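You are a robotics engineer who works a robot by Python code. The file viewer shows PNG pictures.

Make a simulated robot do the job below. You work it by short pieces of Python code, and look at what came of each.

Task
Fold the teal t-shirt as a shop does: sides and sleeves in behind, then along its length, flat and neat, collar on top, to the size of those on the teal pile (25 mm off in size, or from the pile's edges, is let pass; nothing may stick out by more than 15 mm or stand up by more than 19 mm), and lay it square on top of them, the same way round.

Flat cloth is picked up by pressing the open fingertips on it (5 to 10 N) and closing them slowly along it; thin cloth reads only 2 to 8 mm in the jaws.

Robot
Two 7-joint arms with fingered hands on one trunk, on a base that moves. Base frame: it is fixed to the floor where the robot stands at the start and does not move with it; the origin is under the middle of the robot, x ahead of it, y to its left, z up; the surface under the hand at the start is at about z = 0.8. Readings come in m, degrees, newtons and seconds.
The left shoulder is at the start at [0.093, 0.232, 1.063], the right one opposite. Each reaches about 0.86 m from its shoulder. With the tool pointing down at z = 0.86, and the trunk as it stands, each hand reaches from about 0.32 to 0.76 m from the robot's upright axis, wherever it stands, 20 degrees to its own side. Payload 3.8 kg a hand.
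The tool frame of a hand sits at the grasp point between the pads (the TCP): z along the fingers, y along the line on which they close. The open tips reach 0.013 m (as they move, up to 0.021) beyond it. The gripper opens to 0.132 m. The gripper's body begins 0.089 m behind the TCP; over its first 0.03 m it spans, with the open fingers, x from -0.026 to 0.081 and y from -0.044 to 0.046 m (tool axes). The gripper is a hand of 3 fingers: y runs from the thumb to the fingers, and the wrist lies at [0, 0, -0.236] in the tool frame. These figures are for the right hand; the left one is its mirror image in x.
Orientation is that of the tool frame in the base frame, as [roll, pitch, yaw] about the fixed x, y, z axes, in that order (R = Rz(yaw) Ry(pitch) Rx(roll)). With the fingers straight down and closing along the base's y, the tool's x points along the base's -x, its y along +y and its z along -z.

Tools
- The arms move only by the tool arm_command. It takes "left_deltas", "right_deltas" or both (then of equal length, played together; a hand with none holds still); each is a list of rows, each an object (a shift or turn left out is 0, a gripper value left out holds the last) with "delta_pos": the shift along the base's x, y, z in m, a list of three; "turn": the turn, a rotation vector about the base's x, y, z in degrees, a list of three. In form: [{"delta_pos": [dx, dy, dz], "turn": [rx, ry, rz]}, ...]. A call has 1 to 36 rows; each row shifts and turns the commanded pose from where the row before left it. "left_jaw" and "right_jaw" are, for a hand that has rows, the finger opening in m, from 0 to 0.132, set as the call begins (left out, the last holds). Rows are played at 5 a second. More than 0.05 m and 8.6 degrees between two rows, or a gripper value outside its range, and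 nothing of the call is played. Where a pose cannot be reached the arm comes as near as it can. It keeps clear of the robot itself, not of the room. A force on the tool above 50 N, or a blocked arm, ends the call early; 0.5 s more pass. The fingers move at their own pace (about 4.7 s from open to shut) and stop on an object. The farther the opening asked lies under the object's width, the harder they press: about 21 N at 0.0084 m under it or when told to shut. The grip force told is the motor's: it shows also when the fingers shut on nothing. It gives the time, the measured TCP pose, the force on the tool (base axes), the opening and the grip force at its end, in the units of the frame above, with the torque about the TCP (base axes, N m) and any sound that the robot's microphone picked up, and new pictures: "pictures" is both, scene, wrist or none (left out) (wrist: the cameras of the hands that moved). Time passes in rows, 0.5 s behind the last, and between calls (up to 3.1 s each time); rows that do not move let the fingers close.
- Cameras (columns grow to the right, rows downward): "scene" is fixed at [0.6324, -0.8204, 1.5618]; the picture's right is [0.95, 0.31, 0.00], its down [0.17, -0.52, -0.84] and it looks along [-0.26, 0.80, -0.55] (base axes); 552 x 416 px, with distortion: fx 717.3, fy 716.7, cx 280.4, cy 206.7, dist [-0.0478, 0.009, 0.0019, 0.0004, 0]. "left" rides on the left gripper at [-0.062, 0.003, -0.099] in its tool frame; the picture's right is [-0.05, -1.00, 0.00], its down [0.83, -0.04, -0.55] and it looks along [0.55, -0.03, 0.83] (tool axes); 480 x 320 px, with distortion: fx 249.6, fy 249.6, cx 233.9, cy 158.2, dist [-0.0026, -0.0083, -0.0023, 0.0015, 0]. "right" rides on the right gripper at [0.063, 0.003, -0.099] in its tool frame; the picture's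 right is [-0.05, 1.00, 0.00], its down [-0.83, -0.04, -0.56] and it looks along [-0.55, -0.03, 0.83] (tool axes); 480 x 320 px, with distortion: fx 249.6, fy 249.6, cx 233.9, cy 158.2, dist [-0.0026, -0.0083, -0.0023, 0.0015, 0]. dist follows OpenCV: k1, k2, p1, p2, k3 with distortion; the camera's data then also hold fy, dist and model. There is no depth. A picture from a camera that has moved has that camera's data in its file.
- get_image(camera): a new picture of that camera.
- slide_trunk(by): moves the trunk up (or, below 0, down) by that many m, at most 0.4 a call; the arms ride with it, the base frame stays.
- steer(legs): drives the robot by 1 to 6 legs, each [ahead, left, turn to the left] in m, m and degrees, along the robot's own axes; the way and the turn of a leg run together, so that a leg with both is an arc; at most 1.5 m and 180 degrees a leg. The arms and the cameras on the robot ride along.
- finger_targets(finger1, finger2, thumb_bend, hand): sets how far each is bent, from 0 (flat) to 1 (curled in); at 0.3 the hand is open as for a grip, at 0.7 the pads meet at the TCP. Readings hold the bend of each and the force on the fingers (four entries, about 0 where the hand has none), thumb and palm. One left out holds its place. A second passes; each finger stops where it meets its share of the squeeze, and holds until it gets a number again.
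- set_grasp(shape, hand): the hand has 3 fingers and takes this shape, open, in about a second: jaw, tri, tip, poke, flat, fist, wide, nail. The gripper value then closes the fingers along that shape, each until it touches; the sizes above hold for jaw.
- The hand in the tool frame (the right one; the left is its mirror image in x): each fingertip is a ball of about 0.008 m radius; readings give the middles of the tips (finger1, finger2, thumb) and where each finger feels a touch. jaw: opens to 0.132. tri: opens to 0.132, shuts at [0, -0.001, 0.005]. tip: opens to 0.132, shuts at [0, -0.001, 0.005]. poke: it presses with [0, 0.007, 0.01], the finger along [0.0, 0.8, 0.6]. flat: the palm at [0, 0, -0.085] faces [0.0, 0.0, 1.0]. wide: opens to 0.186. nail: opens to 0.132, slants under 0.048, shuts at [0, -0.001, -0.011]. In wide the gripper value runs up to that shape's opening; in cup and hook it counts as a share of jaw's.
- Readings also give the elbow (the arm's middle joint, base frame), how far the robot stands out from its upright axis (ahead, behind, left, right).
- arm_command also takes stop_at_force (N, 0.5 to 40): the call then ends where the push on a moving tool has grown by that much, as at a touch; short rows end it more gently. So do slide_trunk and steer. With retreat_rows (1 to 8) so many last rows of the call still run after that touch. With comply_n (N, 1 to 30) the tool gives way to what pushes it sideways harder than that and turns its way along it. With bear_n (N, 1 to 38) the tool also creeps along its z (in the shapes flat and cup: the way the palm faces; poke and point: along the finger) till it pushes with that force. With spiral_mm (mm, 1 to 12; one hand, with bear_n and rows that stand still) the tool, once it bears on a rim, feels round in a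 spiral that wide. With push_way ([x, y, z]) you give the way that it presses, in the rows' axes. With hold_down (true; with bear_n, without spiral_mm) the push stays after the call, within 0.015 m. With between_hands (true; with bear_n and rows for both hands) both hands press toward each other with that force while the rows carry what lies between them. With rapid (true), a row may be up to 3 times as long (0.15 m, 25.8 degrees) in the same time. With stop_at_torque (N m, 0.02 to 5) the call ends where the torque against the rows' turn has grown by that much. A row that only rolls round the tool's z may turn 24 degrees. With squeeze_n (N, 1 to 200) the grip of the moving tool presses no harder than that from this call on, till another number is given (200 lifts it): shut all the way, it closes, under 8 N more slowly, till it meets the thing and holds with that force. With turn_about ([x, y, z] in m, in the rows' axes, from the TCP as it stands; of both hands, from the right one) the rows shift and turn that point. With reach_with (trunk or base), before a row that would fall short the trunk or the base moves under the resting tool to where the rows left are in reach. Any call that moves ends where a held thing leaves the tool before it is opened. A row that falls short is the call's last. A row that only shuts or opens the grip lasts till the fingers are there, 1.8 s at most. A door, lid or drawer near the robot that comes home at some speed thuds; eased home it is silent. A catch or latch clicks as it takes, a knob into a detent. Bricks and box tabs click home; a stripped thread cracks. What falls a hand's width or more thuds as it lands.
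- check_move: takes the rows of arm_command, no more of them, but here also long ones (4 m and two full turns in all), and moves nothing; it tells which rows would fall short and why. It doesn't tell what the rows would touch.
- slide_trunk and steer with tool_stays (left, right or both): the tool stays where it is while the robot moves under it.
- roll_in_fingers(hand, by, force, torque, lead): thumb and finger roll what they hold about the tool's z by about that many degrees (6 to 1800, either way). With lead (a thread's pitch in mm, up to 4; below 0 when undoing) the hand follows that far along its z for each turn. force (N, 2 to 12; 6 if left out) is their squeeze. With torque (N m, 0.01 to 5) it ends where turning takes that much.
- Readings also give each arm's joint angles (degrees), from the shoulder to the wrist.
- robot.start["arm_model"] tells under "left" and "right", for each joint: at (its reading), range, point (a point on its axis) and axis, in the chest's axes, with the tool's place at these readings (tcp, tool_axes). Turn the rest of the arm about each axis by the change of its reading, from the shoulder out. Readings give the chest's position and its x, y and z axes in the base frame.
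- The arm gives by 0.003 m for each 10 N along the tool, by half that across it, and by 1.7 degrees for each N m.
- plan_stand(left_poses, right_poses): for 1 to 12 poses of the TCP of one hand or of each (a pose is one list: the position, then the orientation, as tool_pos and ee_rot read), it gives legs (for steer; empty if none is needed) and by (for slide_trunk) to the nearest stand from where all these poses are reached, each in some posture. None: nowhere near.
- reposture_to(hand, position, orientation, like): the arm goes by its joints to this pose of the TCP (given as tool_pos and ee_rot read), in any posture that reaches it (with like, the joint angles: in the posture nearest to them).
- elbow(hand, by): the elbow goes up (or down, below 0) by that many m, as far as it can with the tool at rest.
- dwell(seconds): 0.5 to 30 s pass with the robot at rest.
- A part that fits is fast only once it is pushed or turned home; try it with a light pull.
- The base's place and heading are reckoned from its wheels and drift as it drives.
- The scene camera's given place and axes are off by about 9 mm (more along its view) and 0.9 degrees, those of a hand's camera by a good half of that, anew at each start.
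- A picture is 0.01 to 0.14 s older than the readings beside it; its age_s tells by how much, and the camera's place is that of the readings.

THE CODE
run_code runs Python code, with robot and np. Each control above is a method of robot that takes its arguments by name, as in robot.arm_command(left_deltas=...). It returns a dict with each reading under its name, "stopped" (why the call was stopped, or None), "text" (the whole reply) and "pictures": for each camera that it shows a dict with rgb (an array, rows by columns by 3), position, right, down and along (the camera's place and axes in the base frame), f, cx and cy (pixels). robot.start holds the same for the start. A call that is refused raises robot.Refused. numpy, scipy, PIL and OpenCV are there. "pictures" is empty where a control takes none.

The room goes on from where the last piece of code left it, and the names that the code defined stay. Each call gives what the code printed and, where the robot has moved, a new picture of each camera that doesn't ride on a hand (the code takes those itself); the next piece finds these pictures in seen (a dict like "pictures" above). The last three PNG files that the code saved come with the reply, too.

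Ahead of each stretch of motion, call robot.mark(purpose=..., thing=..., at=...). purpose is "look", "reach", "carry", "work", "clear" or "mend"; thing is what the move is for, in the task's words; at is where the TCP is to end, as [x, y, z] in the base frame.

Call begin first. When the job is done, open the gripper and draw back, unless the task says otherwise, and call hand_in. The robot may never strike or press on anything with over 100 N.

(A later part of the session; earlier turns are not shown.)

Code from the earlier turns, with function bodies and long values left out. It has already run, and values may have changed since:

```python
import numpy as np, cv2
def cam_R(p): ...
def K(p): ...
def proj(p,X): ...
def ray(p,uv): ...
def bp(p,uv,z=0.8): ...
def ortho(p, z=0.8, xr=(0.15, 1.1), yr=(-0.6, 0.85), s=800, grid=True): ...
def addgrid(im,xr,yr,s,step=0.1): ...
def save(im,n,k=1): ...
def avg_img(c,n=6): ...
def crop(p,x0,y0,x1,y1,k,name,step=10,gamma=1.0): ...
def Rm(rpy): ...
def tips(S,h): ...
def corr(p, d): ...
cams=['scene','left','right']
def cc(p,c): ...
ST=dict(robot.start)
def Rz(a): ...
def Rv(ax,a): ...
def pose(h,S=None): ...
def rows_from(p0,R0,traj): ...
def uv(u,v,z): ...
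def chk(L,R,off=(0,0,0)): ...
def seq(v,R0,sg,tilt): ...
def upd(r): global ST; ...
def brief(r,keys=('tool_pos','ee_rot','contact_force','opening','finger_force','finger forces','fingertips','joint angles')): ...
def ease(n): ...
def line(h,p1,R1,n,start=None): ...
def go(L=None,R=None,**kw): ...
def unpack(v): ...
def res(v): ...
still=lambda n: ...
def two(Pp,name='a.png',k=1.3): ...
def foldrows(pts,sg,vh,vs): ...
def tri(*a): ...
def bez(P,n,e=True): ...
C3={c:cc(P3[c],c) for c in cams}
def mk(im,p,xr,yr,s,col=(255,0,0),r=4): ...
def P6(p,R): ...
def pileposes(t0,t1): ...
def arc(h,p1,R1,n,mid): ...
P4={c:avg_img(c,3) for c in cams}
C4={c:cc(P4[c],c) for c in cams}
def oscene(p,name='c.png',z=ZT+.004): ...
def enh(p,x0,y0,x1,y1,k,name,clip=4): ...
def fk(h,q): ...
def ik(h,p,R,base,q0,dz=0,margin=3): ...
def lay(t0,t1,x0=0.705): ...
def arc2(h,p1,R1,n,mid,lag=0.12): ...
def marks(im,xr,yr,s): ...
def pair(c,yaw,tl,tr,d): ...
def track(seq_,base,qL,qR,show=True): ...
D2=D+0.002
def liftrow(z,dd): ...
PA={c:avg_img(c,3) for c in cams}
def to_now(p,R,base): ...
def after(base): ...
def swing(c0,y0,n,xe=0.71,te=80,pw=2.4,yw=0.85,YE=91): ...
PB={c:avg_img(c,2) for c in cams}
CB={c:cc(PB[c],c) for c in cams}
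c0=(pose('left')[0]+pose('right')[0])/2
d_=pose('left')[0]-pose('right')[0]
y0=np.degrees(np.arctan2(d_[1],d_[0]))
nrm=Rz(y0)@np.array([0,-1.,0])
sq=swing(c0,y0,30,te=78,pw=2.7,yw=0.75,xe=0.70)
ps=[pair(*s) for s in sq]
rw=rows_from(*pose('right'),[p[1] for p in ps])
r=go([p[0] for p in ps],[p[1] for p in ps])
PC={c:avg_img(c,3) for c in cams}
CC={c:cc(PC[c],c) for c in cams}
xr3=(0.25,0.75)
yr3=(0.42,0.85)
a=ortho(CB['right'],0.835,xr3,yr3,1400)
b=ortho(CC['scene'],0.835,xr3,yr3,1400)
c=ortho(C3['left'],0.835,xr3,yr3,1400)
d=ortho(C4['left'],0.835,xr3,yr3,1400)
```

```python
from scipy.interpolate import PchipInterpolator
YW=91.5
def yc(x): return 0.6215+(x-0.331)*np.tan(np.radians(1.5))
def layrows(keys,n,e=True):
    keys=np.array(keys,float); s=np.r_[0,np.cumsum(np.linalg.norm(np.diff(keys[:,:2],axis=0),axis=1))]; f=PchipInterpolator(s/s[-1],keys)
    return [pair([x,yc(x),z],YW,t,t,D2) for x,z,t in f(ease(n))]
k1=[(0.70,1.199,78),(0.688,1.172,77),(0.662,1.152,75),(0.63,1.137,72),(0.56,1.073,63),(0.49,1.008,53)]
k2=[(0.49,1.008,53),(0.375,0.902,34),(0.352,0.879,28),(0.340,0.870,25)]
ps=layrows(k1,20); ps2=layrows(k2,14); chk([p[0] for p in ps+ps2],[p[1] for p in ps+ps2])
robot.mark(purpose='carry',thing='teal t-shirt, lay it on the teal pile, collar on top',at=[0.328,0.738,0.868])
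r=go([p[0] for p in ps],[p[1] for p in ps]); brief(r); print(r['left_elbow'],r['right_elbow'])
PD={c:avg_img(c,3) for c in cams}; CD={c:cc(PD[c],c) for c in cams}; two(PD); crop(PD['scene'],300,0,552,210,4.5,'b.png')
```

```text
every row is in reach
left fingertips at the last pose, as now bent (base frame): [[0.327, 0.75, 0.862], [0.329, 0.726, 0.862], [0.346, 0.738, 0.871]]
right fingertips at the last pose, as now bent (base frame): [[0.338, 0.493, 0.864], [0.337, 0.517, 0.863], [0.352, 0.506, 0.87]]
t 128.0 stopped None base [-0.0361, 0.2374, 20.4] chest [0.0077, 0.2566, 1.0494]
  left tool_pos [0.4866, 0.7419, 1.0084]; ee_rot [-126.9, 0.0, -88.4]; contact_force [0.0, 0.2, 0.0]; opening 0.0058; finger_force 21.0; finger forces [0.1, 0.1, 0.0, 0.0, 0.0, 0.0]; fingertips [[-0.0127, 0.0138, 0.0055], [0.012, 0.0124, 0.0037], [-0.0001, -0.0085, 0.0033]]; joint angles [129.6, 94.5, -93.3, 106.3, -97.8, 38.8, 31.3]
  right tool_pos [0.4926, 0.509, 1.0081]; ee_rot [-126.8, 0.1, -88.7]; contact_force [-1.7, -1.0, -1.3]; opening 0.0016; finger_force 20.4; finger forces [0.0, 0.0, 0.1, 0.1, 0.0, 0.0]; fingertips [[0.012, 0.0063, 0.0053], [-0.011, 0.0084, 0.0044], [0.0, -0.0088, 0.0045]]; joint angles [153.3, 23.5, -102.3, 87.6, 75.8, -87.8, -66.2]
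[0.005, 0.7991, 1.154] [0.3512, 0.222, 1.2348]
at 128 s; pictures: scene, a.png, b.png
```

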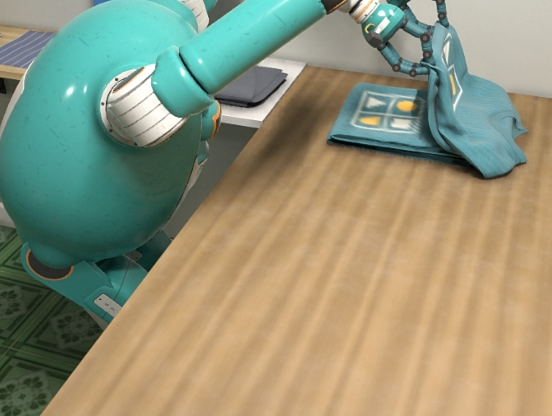

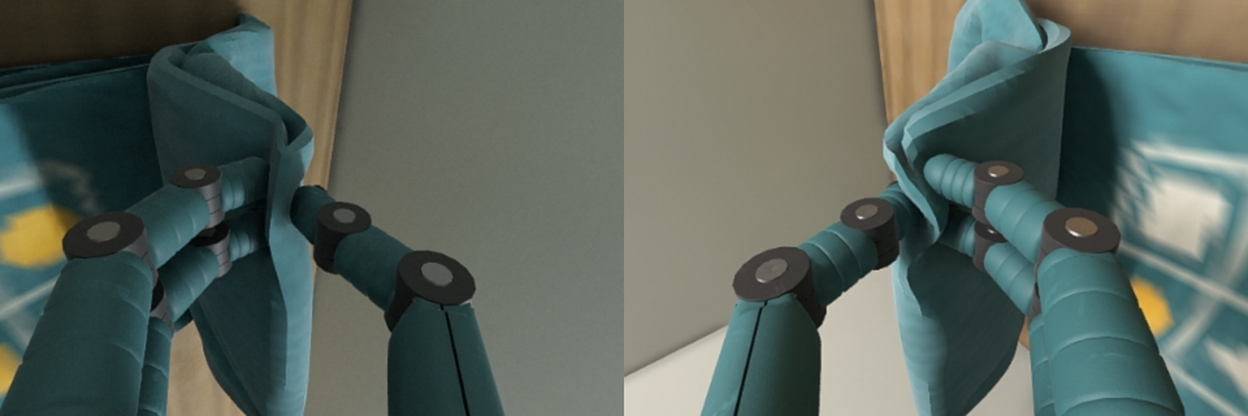

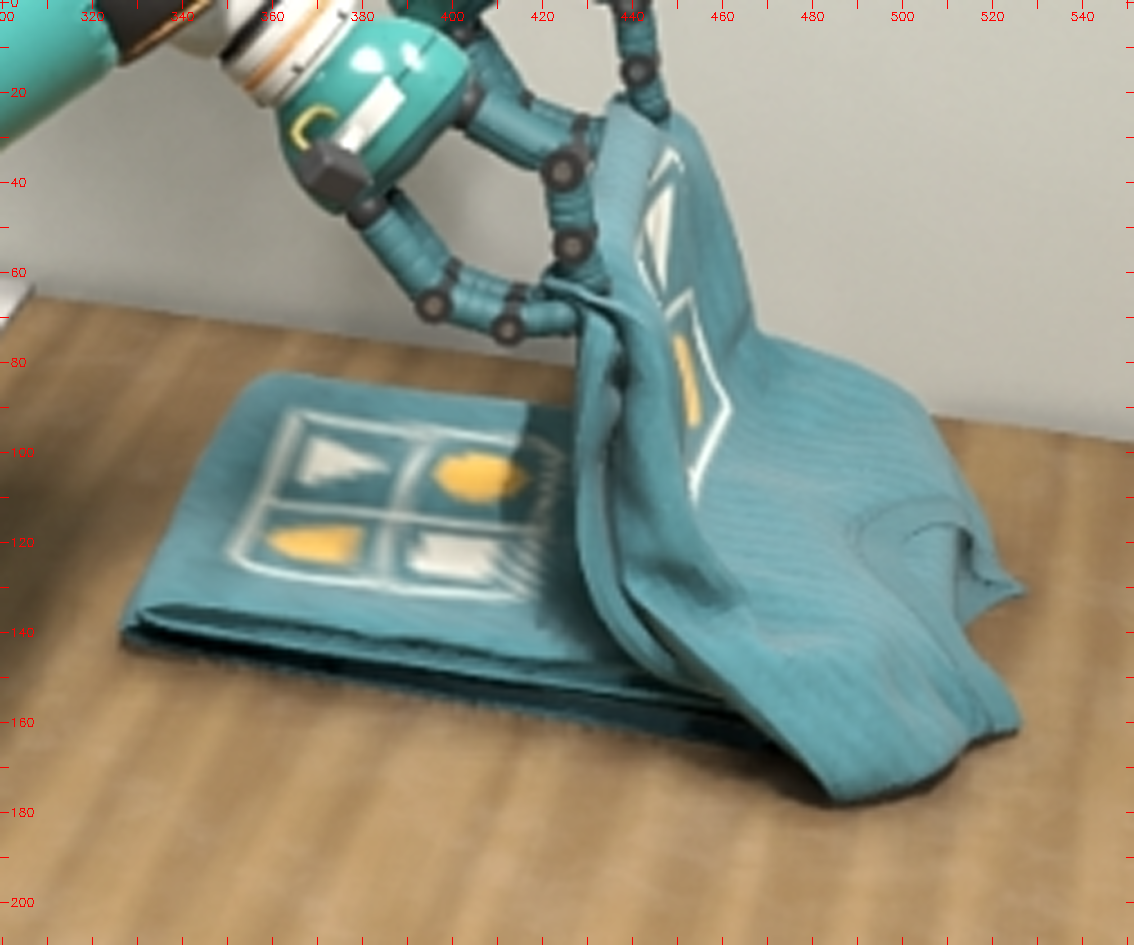

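```python
PD={c:avg_img(c,8) for c in cams}; CD={c:cc(PD[c],c) for c in cams}
enh(PD['scene'],410,10,545,190,6,'a.png',2)
enh(PD['left'],60,0,290,320,3.4,'b.png',2); enh(PD['right'],180,0,410,320,3.4,'c.png',2)
for z in (0.808,0.82,0.835,0.86): print(z,bp(CD['scene'],[(486,177),(525,161),(527,131),(500,85),(512,112)],z)[:,:2].round(3).tolist())
```

```text
0.808 [[0.649, 0.451], [0.721, 0.541], [0.72, 0.678], [0.646, 0.908], [0.683, 0.764]]
0.82 [[0.649, 0.43], [0.72, 0.519], [0.719, 0.655], [0.646, 0.881], [0.682, 0.739]]
0.835 [[0.649, 0.405], [0.718, 0.492], [0.717, 0.625], [0.645, 0.846], [0.681, 0.707]]
0.86 [[0.648, 0.362], [0.715, 0.447], [0.714, 0.575], [0.645, 0.789], [0.68, 0.654]]
at 128 s; pictures: a.png, b.png, c.png
```

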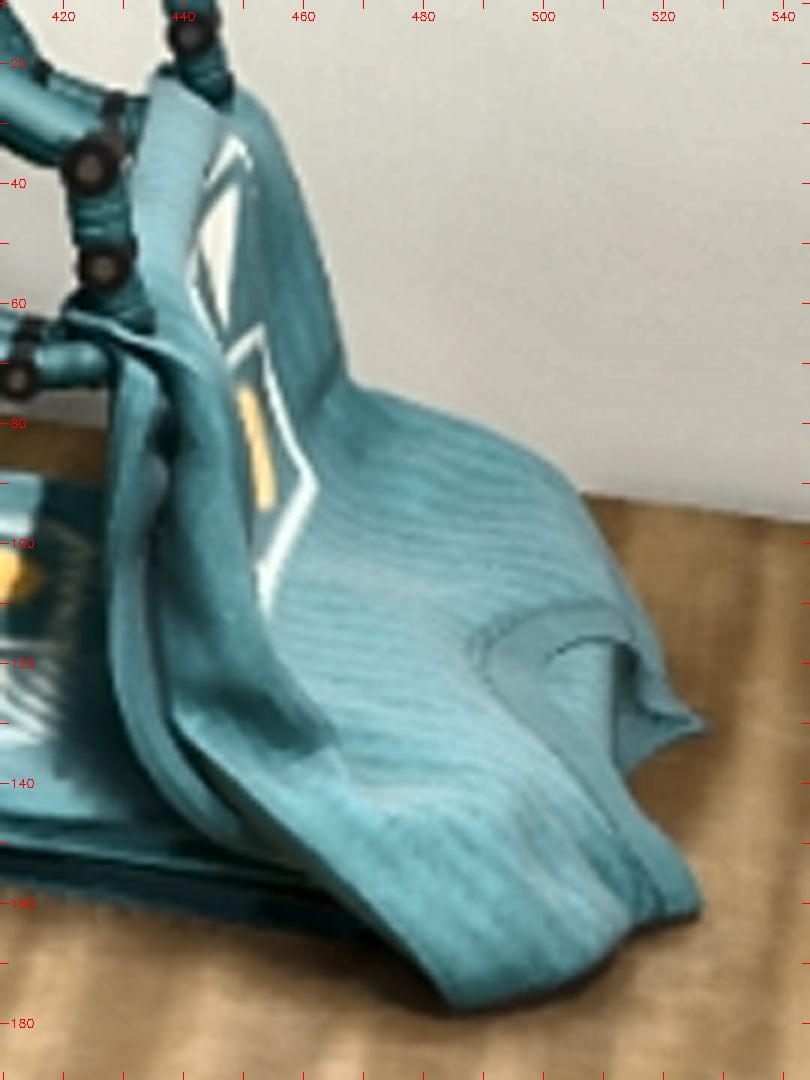

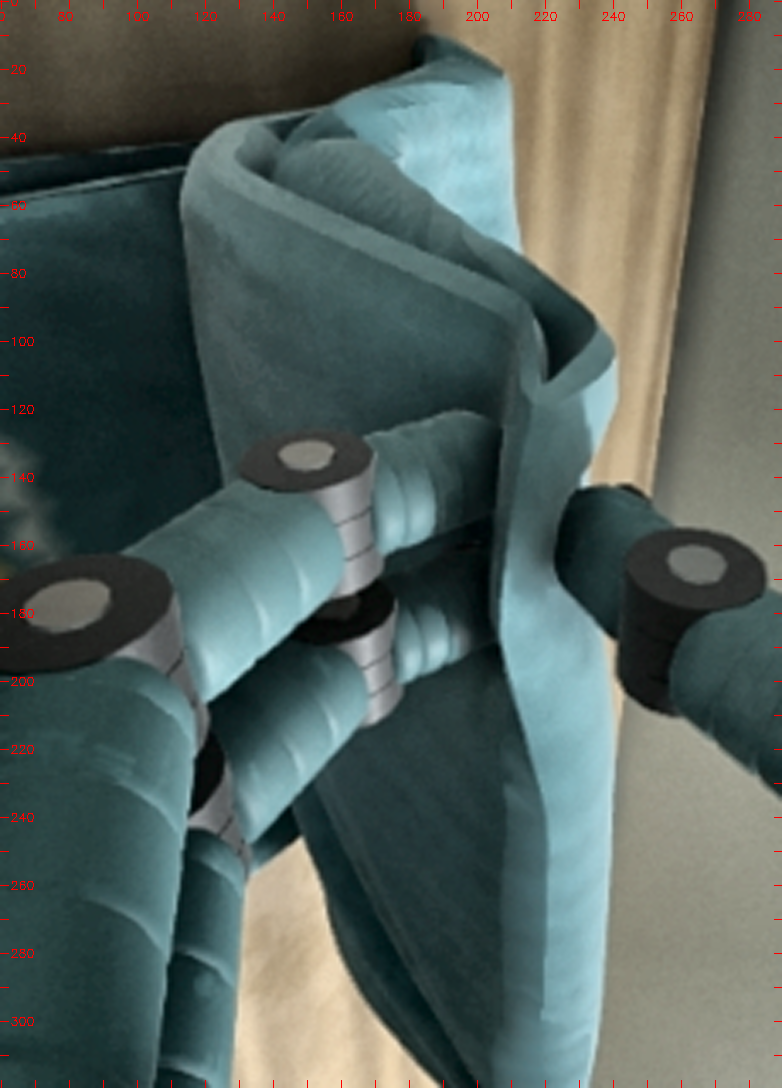

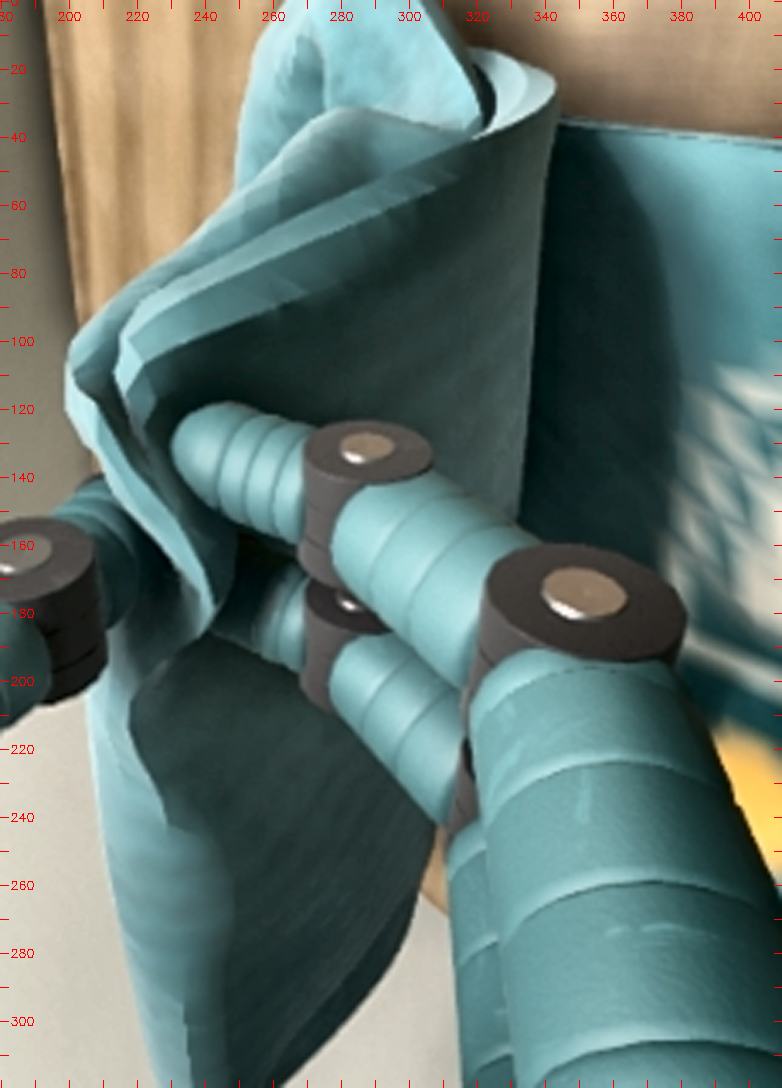

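```python
k2=[(0.49,1.008,53),(0.43,0.953,43),(0.375,0.902,34),(0.350,0.878,28),(0.334,0.869,25)]
ps=layrows(k2,14)
r=go([p[0] for p in ps],[p[1] for p in ps]); brief(r); print(r['left_elbow'],r['right_elbow'])
PE={c:avg_img(c,6) for c in cams}; CE={c:cc(PE[c],c) for c in cams}; two(PE); crop(PE['scene'],290,30,540,200,4.5,'b.png')
a=ortho(CE['scene'],0.85,(0.25,0.75),(0.38,0.88),1500); save(a,'c.png')
```

```text
t 131.6 stopped None base [-0.0361, 0.2374, 20.4] chest [0.0078, 0.2563, 1.0501]
  left tool_pos [0.3318, 0.7382, 0.8701]; ee_rot [-154.9, 0.2, -88.5]; contact_force [0.9, 0.0, 1.1]; opening 0.0056; finger_force 20.8; finger forces [0.0, 0.1, 0.0, 0.0, 0.0, 0.0]; fingertips [[-0.0122, 0.0147, 0.0051], [0.0111, 0.0125, 0.0045], [-0.0001, -0.0058, 0.0029]]; joint angles [121.8, 105.0, -95.9, 120.8, -90.1, 55.2, 25.1]
  right tool_pos [0.3371, 0.5048, 0.869]; ee_rot [-155.2, 0.0, -88.2]; contact_force [0.8, -0.6, 1.1]; opening 0.0014; finger_force 20.7; finger forces [0.0, 0.0, 0.2, 0.0, 0.1, 0.0]; fingertips [[0.012, 0.0063, 0.0053], [-0.0118, 0.0082, 0.0055], [0.0002, -0.0073, 0.0026]]; joint angles [141.8, 18.1, -92.8, 95.8, 89.2, -84.5, -54.4]
[-0.0539, 0.804, 1.1389] [0.3681, 0.2479, 1.172]
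at 132 s; pictures: scene, a.png, b.png, c.png
```

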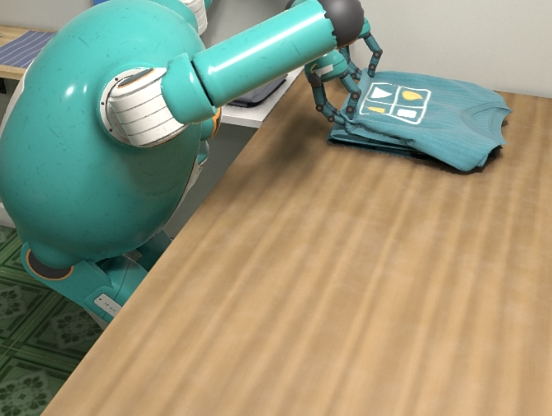

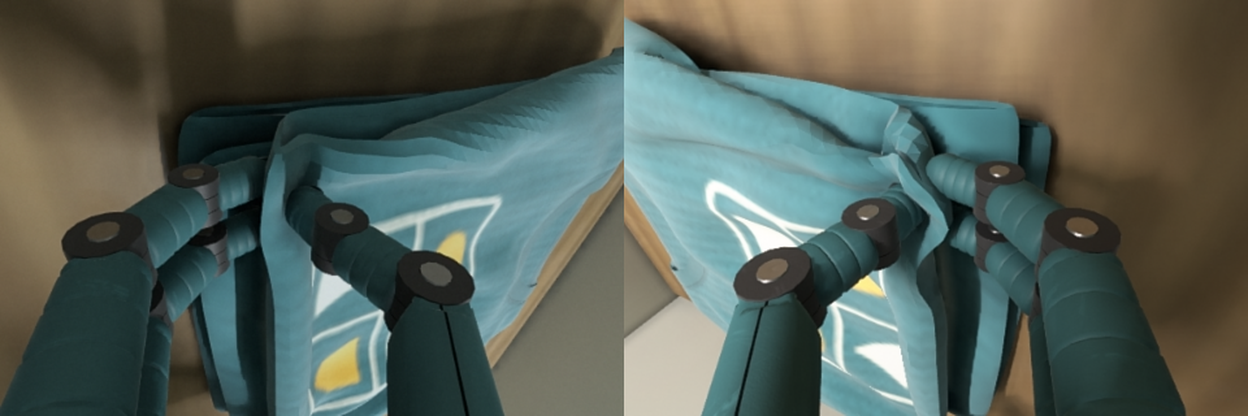

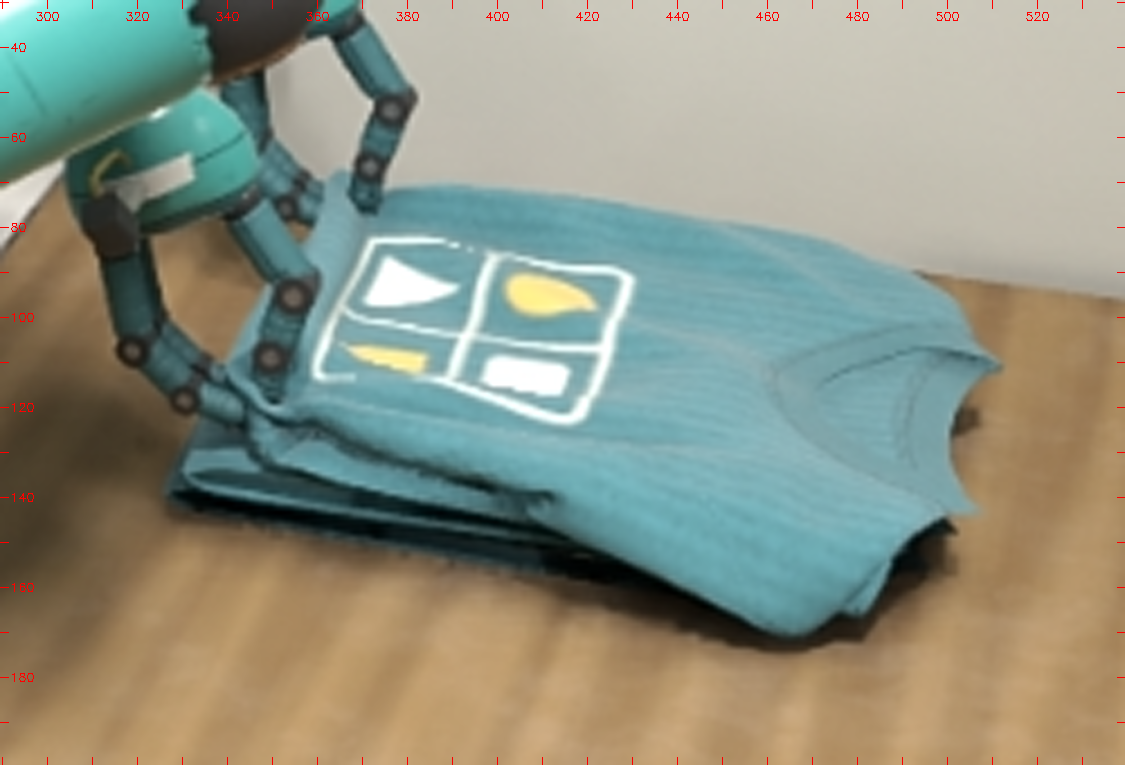

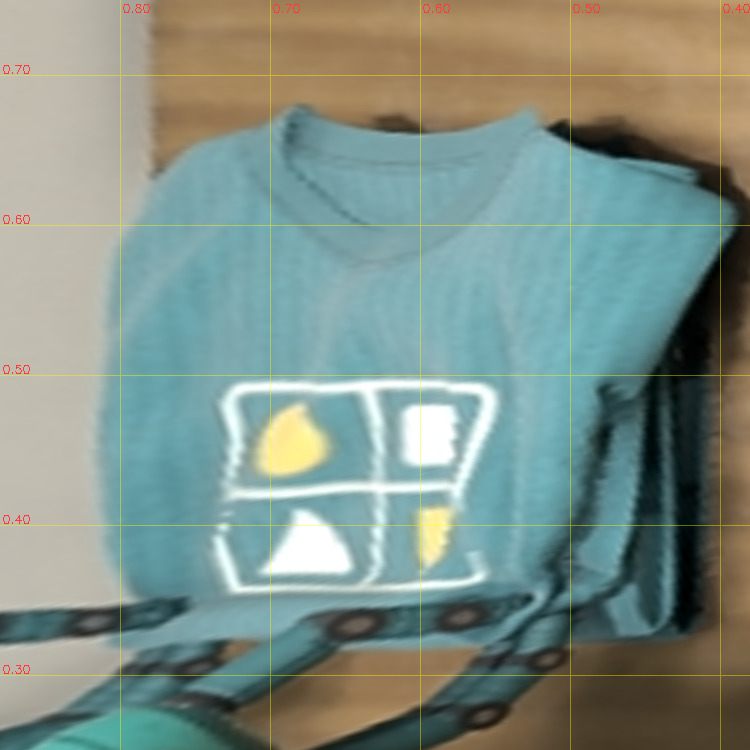

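```python
BASE1=(-0.036,0.240,20.5)
def pair2(c,yaw,t,d,al=0,ar=0):
    (pl,Rl),(pr,Rr)=pair(c,yaw,t,t,d); n_=Rz(yaw-90)@np.array([1.,0,0])
    return (pl,Rv(n_,-al)@Rl),(pr,Rv(n_,ar)@Rr)
def track2(ps,base,qL=None,qR=None):
    qL=np.array(ST['left_joint angles']) if qL is None else qL; qR=np.array(ST['right_joint angles']) if qR is None else qR
    for (pl,Rl),(pr,Rr) in ps:
        qL,eL,elL=ik('left',pl,Rl,base,qL); qR,eR,elR=ik('right',pr,Rr,base,qR)
        print('  ',((pl+pr)/2).round(2),qL.round(),round(eL,1),elL.round(2),'|',qR.round(),round(eR,1))
for xe,te in [(0.47,40),(0.50,48),(0.44,35)]:
    ps=[pair2([x,yc(x),z],YW,t,D2+.003) for x,z,t in [(0.40,0.95,30),(xe,1.08,te-4),(xe,1.2,te)]]+[pair2([xe,yc(xe),1.2],YW,te,D2+.003,15,15)]
    track2(ps,BASE1)
# earlier pictures: does the cloth keep creases when it hangs free?
enh(PA['right'],150,0,290,150,6,'a.png',2); enh(PA['left'],0,0,250,170,4,'b.png',2); enh(P4['scene'],270,300,400,416,6,'c.png',3)
```

```text
[0.4  0.62 0.95] [128.  98. -91. 109. -84.  61.  22.] 0.0 [-0.01  0.8   1.15] | [147.  24. -92.  90.  90. -89. -66.] 0.0
   [0.47 0.63 1.08] [138.  86. -85.  89. -79.  71.  16.] 0.0 [0.05 0.78 1.18] | [154.  27. -90.  73.  91. -94. -85.] 0.0
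   [0.47 0.63 1.2 ] [148.  80. -82.  74. -77.  82.  10.] 0.0 [0.06 0.76 1.22] | [ 164.   22.  -88.   54.   92. -101. -100.] 0.0
   [0.47 0.63 1.2 ] [144.  81. -79.  67. -65.  81.  10.] 0.0 [0.07 0.76 1.21] | [161.  33. -84.  70.  90. -92. -84.] 0.0
   [0.4  0.62 0.95] [128.  98. -91. 109. -84.  61.  22.] 0.0 [-0.01  0.8   1.15] | [147.  24. -92.  90.  90. -89. -66.] 0.0
   [0.5  0.63 1.08] [135.  86. -85.  90. -83.  60.  18.] 0.0 [0.05 0.78 1.18] | [155.  27. -94.  75.  85. -91. -84.] 0.0
   [0.5  0.63 1.2 ] [145.  81. -81.  77. -79.  71.  12.] 0.0 [0.06 0.76 1.21] | [163.  24. -92.  59.  86. -96. -98.] 0.0
   [0.5  0.63 1.2 ] [142.  82. -78.  71. -68.  70.  12.] 0.0 [0.06 0.77 1.2 ] | [162.  32. -89.  72.  84. -89. -82.] 0.0
   [0.4  0.62 0.95] [128.  98. -91. 109. -84.  61.  22.] 0.0 [-0.01  0.8   1.15] | [147.  24. -92.  90.  90. -89. -66.] 0.0
   [0.44 0.62 1.08] [140.  88. -85.  90. -77.  77.  16.] 0.0 [0.04 0.78 1.19] | [155.  26. -87.  73.  95. -97. -84.] 0.0
   [0.44 0.62 1.2 ] [150.  81. -82.  74. -75.  88.  10.] 0.0 [0.06 0.76 1.22] | [ 164.   21.  -86.   53.   96. -104.  -99.] 0.0
   [0.44 0.62 1.2 ] [146.  82. -79.  67. -64.  88.  10.] 0.0 [0.06 0.76 1.21] | [162.  32. -81.  71.  95. -94. -84.] 0.0
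at 132 s; pictures: a.png, b.png, c.png
```

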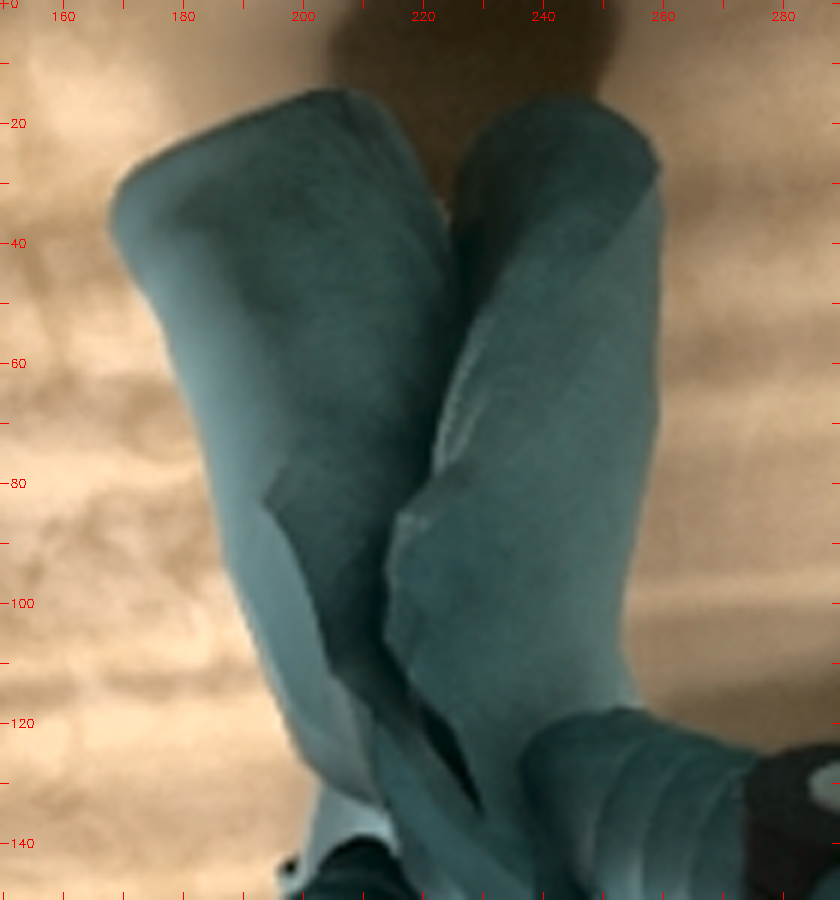

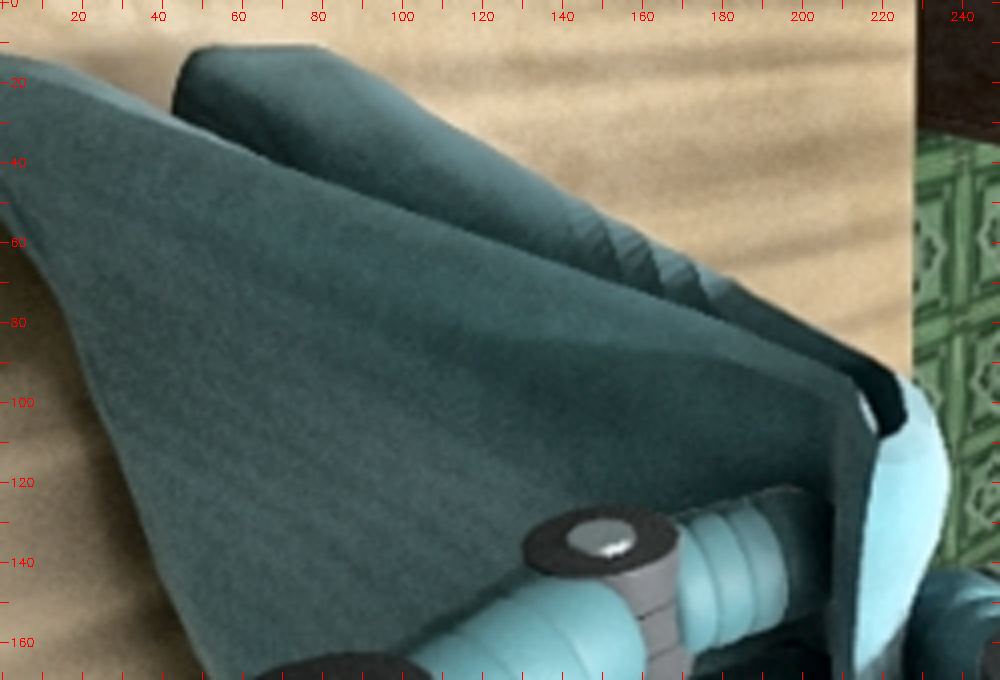

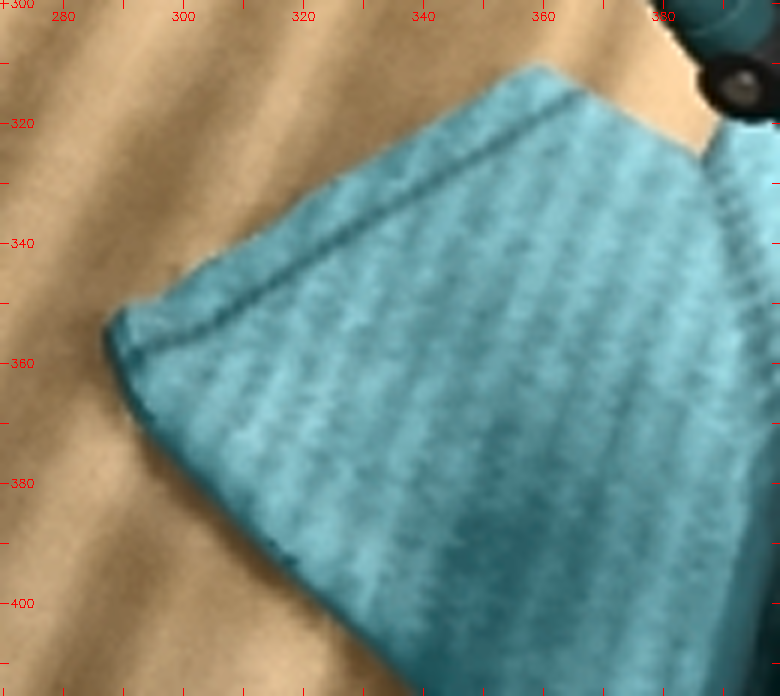

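```python
robot.mark(purpose='mend',thing='teal t-shirt, lift it off the pile since its sides spread',at=[0.467,0.743,1.2])
keys=np.array([(0.334,0.8695,25),(0.37,0.915,28),(0.43,1.0,33),(0.465,1.10,37),(0.47,1.2,40)]); s=np.r_[0,np.cumsum(np.linalg.norm(np.diff(keys[:,:2],axis=0),axis=1))]; f=PchipInterpolator(s/s[-1],keys)
ps=[pair2([x,yc(x),z],YW,t,D2+0.004*e,18*e*e,18*e*e) for (x,z,t),e in zip(f(ease(20)),ease(20))]
r=go([p[0] for p in ps],[p[1] for p in ps]); brief(r); print(r['left_elbow'])
PF={c:avg_img(c,3) for c in cams}; CF={c:cc(PF[c],c) for c in cams}; two(PF); crop(PF['scene'],300,0,552,210,4,'b.png')
```

```text
t 136.0 stopped None base [-0.0361, 0.2374, 20.4] chest [0.0075, 0.2563, 1.0505]
  left tool_pos [0.4668, 0.7438, 1.1993]; ee_rot [-140.3, -18.0, -88.5]; contact_force [0.0, -0.4, -0.5]; opening 0.0056; finger_force 21.5; finger forces [0.1, 0.0, 0.0, 0.0, 0.0, 0.1]; fingertips [[-0.0121, 0.0145, 0.0046], [0.0111, 0.0125, 0.0045], [-0.0001, -0.0068, 0.003]]; joint angles [145.9, 80.9, -82.4, 65.2, -61.3, 80.1, 9.6]
  right tool_pos [0.4732, 0.5058, 1.2004]; ee_rot [-140.0, 18.1, -88.7]; contact_force [-0.8, 0.1, -1.6]; opening 0.0016; finger_force 21.1; finger forces [0.0, 0.1, 0.0, 0.0, 0.0, 0.0]; fingertips [[0.012, 0.0063, 0.0053], [-0.0118, 0.0082, 0.0055], [0.0002, -0.0073, 0.0026]]; joint angles [158.8, 34.3, -80.2, 73.8, 86.9, -92.1, -81.2]
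[0.0641, 0.7619, 1.2119]
at 138 s; pictures: scene, a.png, b.png
```

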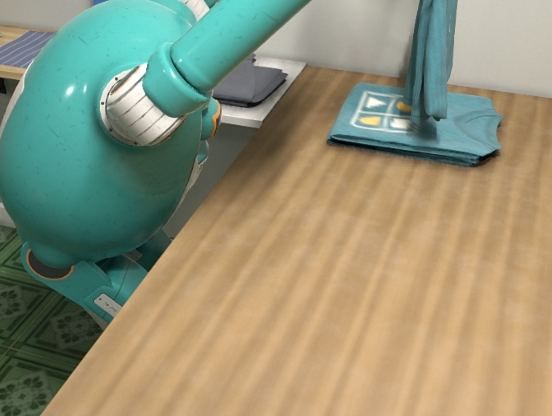

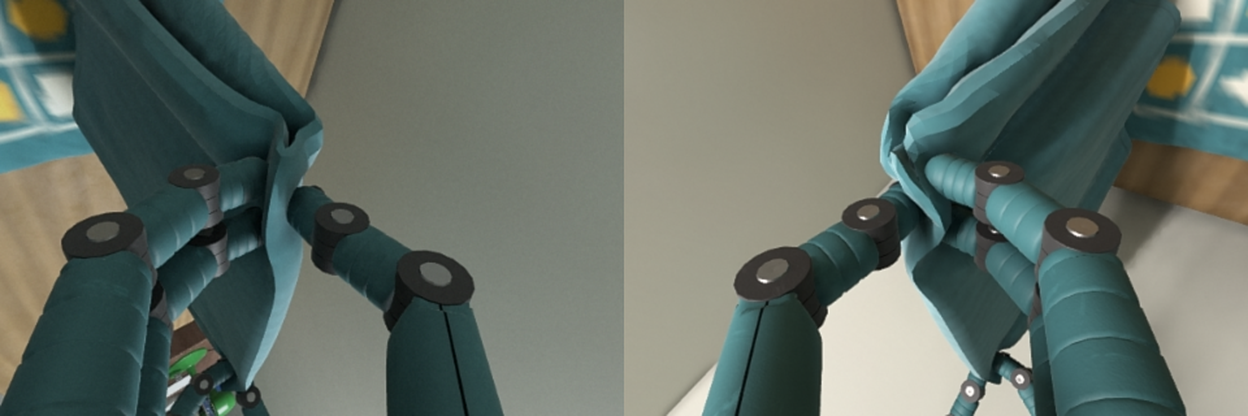

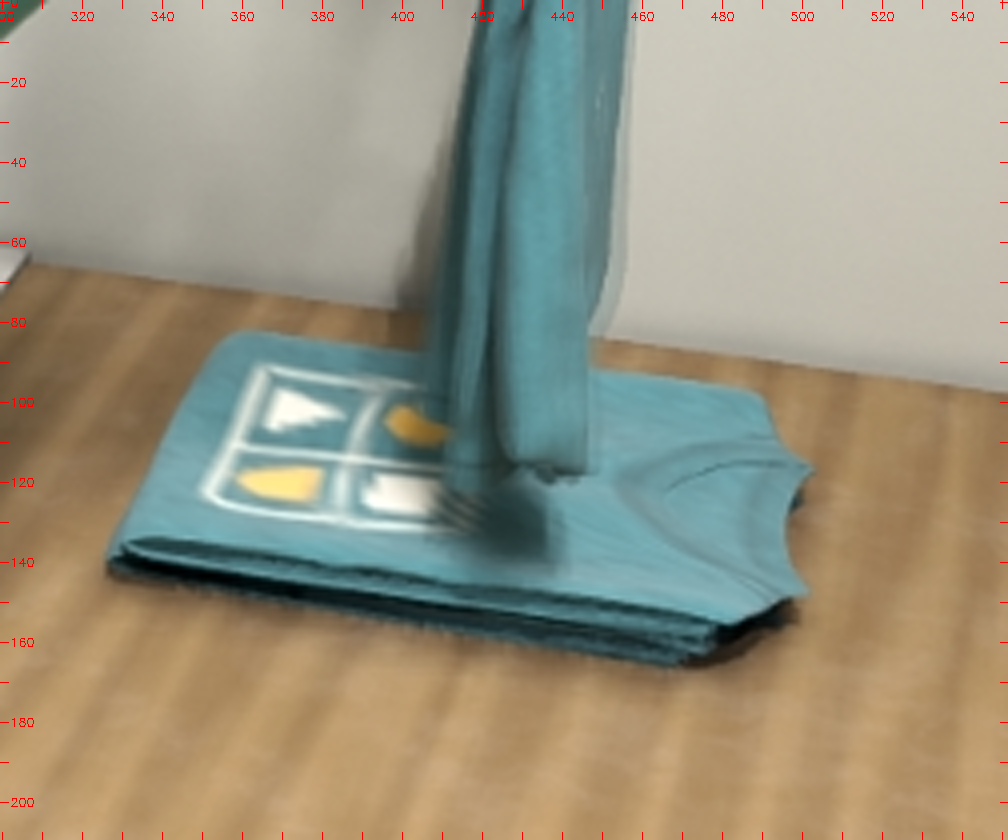

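```python
PF={c:robot.get_image(camera=c)['pictures'][c] for c in cams}; CF={c:cc(PF[c],c) for c in cams}
enh(PF['scene'],385,0,480,150,7,'a.png',2); enh(PF['left'],30,0,290,320,3.2,'b.png',2); enh(PF['right'],180,0,440,320,3.2,'c.png',2)
for z in (0.865,0.875,0.885): print(z,bp(CF['scene'],[(416,122),(435,118)],z)[:,:2].round(3).tolist())
```

```text
0.865 [[0.49, 0.529], [0.525, 0.56]]
0.875 [[0.492, 0.51], [0.527, 0.54]]
0.885 [[0.494, 0.49], [0.528, 0.521]]
at 138 s; pictures: a.png, b.png, c.png
```

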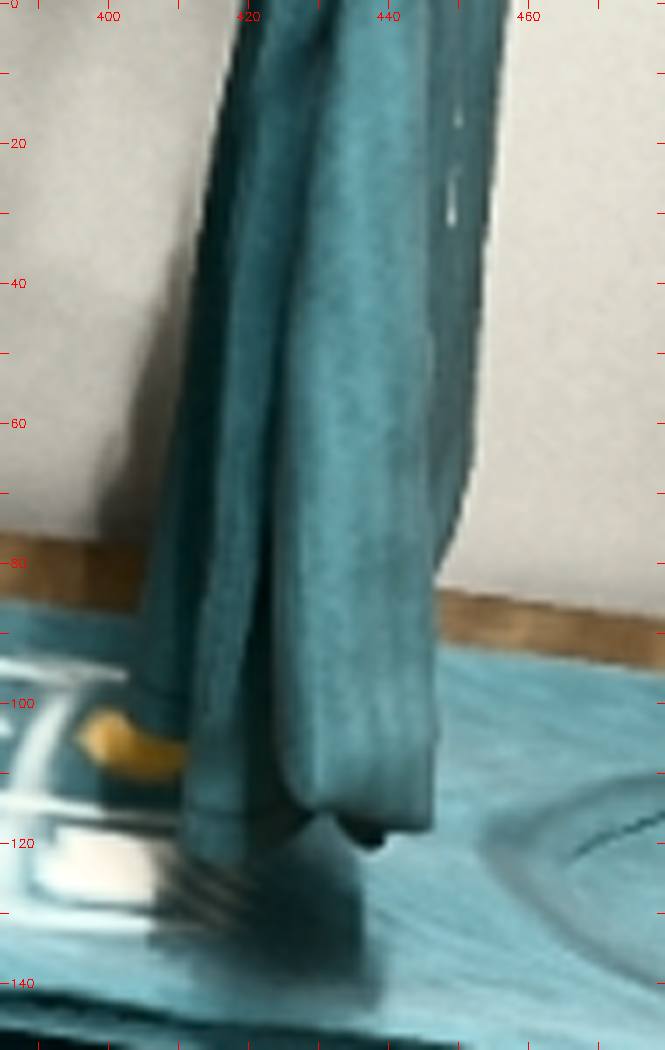

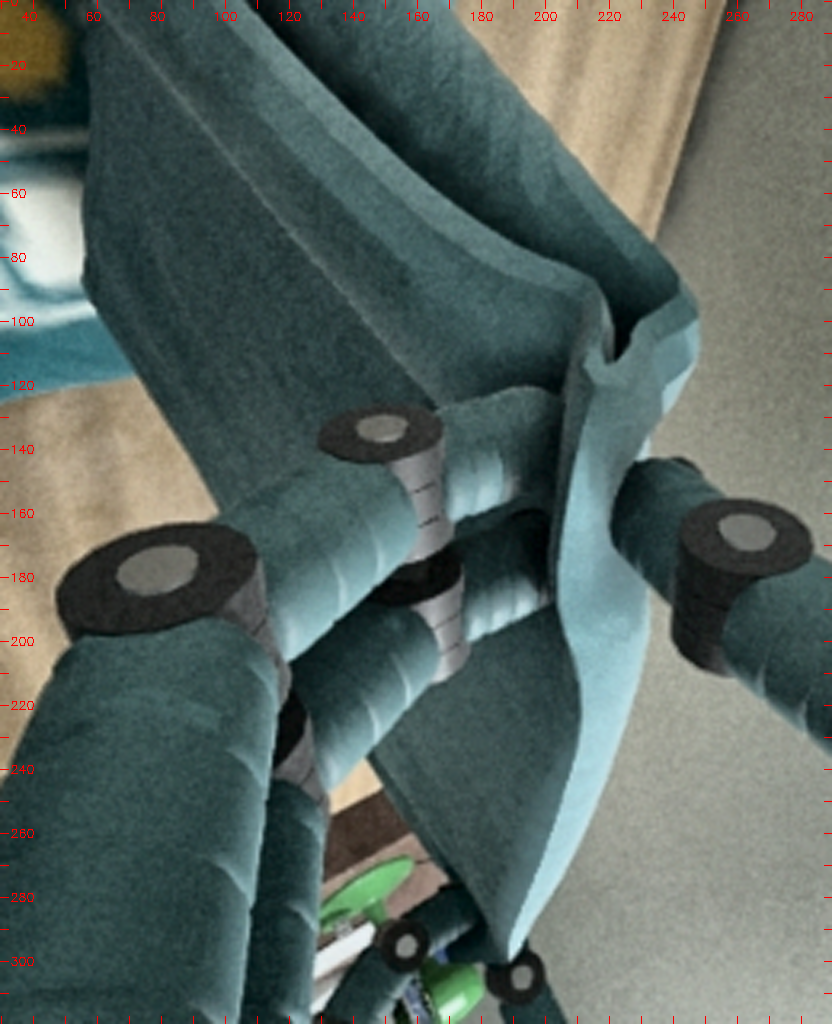

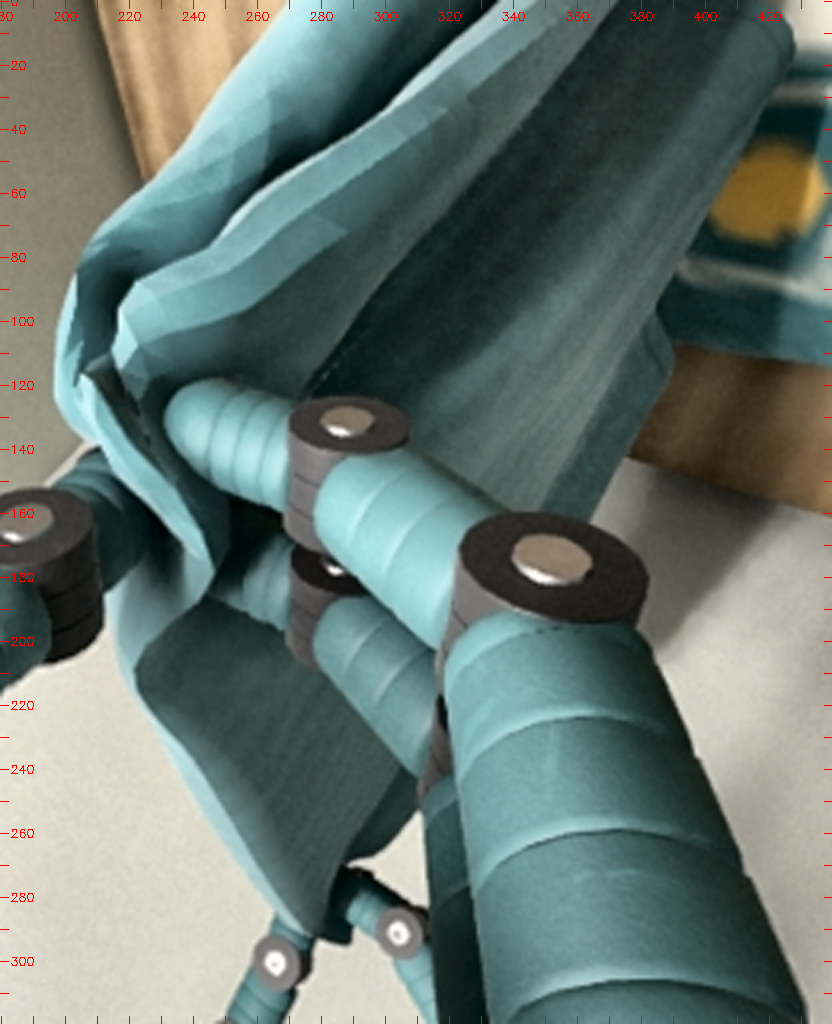

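```python
robot.mark(purpose='mend',thing='teal t-shirt, lay it on the teal pile again with its sides held in',at=[0.329,0.740,0.868])
D3=D2+0.004
def lay2(keys,n):
    keys=np.array(keys,float); s=np.r_[0,np.cumsum(np.linalg.norm(np.diff(keys[:,:2],axis=0),axis=1))]; f=PchipInterpolator(s/s[-1],keys)
    return [pair2([x,yc(x),z],YW,t,D3,a,a) for x,z,t,a in f(ease(n))]
k0=[(0.47,1.2,40,18),(0.56,1.2,54,18),(0.63,1.197,65,18),(0.652,1.183,67,18)]
k1=[(0.652,1.183,67,18),(0.64,1.162,66,18),(0.610,1.138,63,18),(0.55,1.078,57,18),(0.49,1.016,50,18)]
ps0=lay2(k0,14); ps1=lay2(k1,16); track2((ps0+ps1)[1::4],BASE1); chk([p[0] for p in ps0+ps1],[p[1] for p in ps0+ps1])
r=go([p[0] for p in ps0],[p[1] for p in ps0],pictures='both'); brief(r,('tool_pos','contact_force','opening'))
two(r['pictures']); crop(r['pictures']['scene'],400,0,552,180,5,'b.png')
```

```text
[0.49 0.63 1.2 ] [145.  80. -82.  65. -62.  76.  10.] 0.0 [0.07 0.76 1.21] | [158.  34. -82.  73.  84. -91. -82.] 0.0
   [0.55 0.63 1.2 ] [141.  76. -82.  63. -64.  63.  10.] 0.0 [0.09 0.76 1.2 ] | [157.  34. -87.  71.  75. -86. -83.] 0.0
   [0.61 0.63 1.2 ] [136.  71. -82.  59. -67.  48.  10.] 0.0 [0.12 0.75 1.19] | [154.  32. -93.  66.  65. -80. -82.] 0.0
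   [0.65 0.63 1.18] [133.  66. -81.  54. -68.  40.   8.] 0.0 [0.15 0.74 1.17] | [151.  30. -96.  62.  59. -75. -80.] 0.0
   [0.62 0.63 1.15] [131.  73. -83.  66. -69.  38.  13.] 0.0 [0.12 0.76 1.17] | [151.  33. -96.  72.  60. -78. -74.] 0.0
   [0.57 0.63 1.1 ] [129.  83. -85.  80. -70.  38.  17.] 0.0 [0.07 0.78 1.16] | [150.  34. -94.  84.  62. -82. -66.] 0.0
   [0.52 0.63 1.05] [126.  90. -87.  91. -69.  39.  17.] 0.0 [0.03 0.8  1.15] | [148.  34. -93.  93.  64. -85. -58.] 0.0
   [0.49 0.63 1.02] [124.  94. -88.  96. -68.  39.  15.] 0.0 [0.01 0.8  1.15] | [146.  33. -93.  98.  66. -85. -53.] 0.0
every row is in reach
left fingertips at the last pose, as now bent (base frame): [[0.481, 0.752, 1.0], [0.483, 0.729, 1.008], [0.493, 0.746, 1.02]]
right fingertips at the last pose, as now bent (base frame): [[0.492, 0.499, 1.004], [0.49, 0.522, 1.011], [0.5, 0.507, 1.02]]
t 141.1 stopped None base [-0.0361, 0.2374, 20.4] chest [0.0075, 0.2564, 1.0505]
  left tool_pos [0.6489, 0.7493, 1.1834]; contact_force [-0.7, -0.3, -0.2]; opening 0.0056
  right tool_pos [0.655, 0.5121, 1.1825]; contact_force [-1.6, -1.0, -2.3]; opening 0.0016
at 142 s; pictures: scene, a.png, b.png
```

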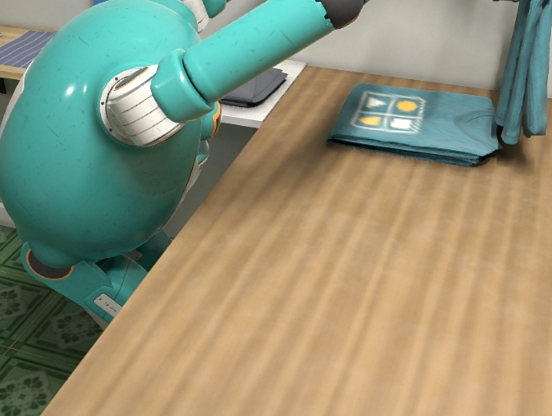

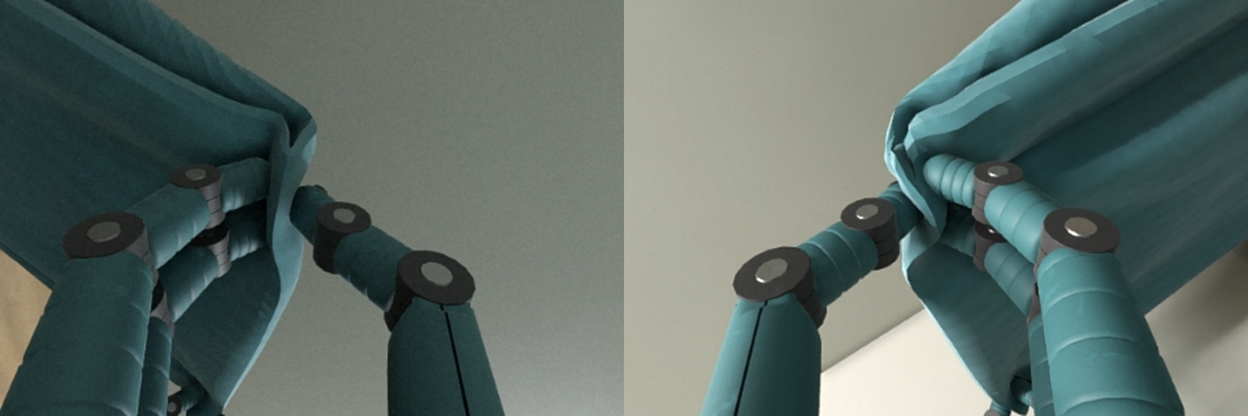

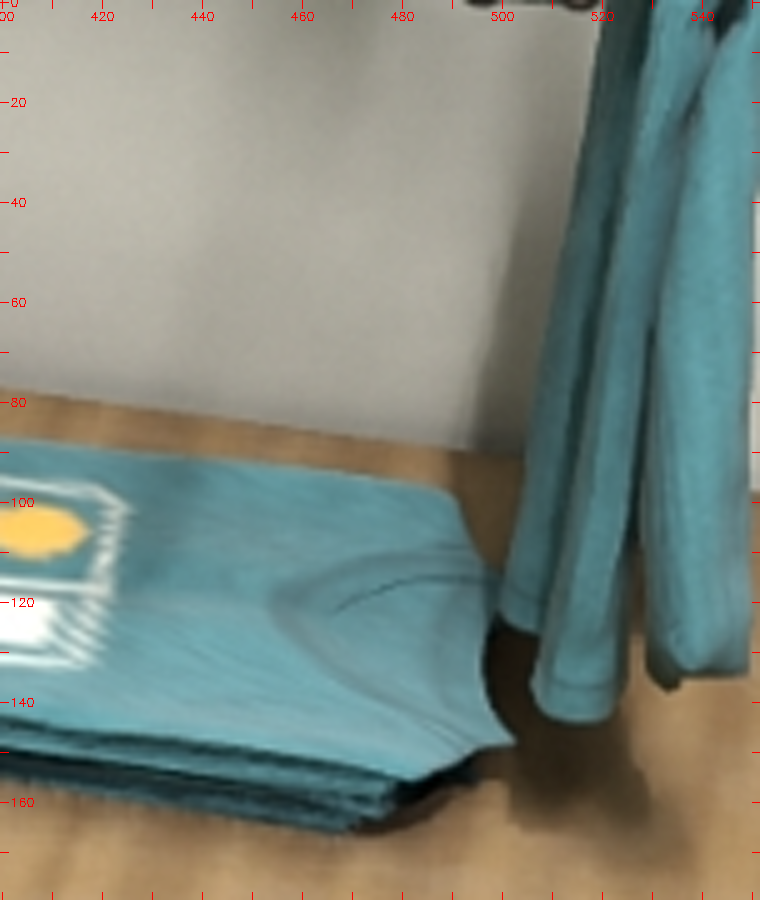

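```python
k1=[(0.652,1.183,67,18),(0.632,1.163,65,18),(0.598,1.140,62,18),(0.543,1.085,56,18),(0.485,1.022,49,18)]
ps1=lay2(k1,16)
r=go([p[0] for p in ps1],[p[1] for p in ps1]); brief(r,('tool_pos','contact_force','opening'))
PG={c:avg_img(c,3) for c in cams}; CG={c:cc(PG[c],c) for c in cams}; two(PG); crop(PG['scene'],320,0,552,190,5,'b.png')
```

```text
t 146.3 stopped None base [-0.0361, 0.2374, 20.4] chest [0.0075, 0.2563, 1.0508]
  left tool_pos [0.4823, 0.7438, 1.0219]; contact_force [0.0, -0.4, 0.0]; opening 0.0056
  right tool_pos [0.4882, 0.5066, 1.022]; contact_force [-0.8, -0.1, -1.5]; opening 0.0014
at 150 s; pictures: scene, a.png, b.png
```

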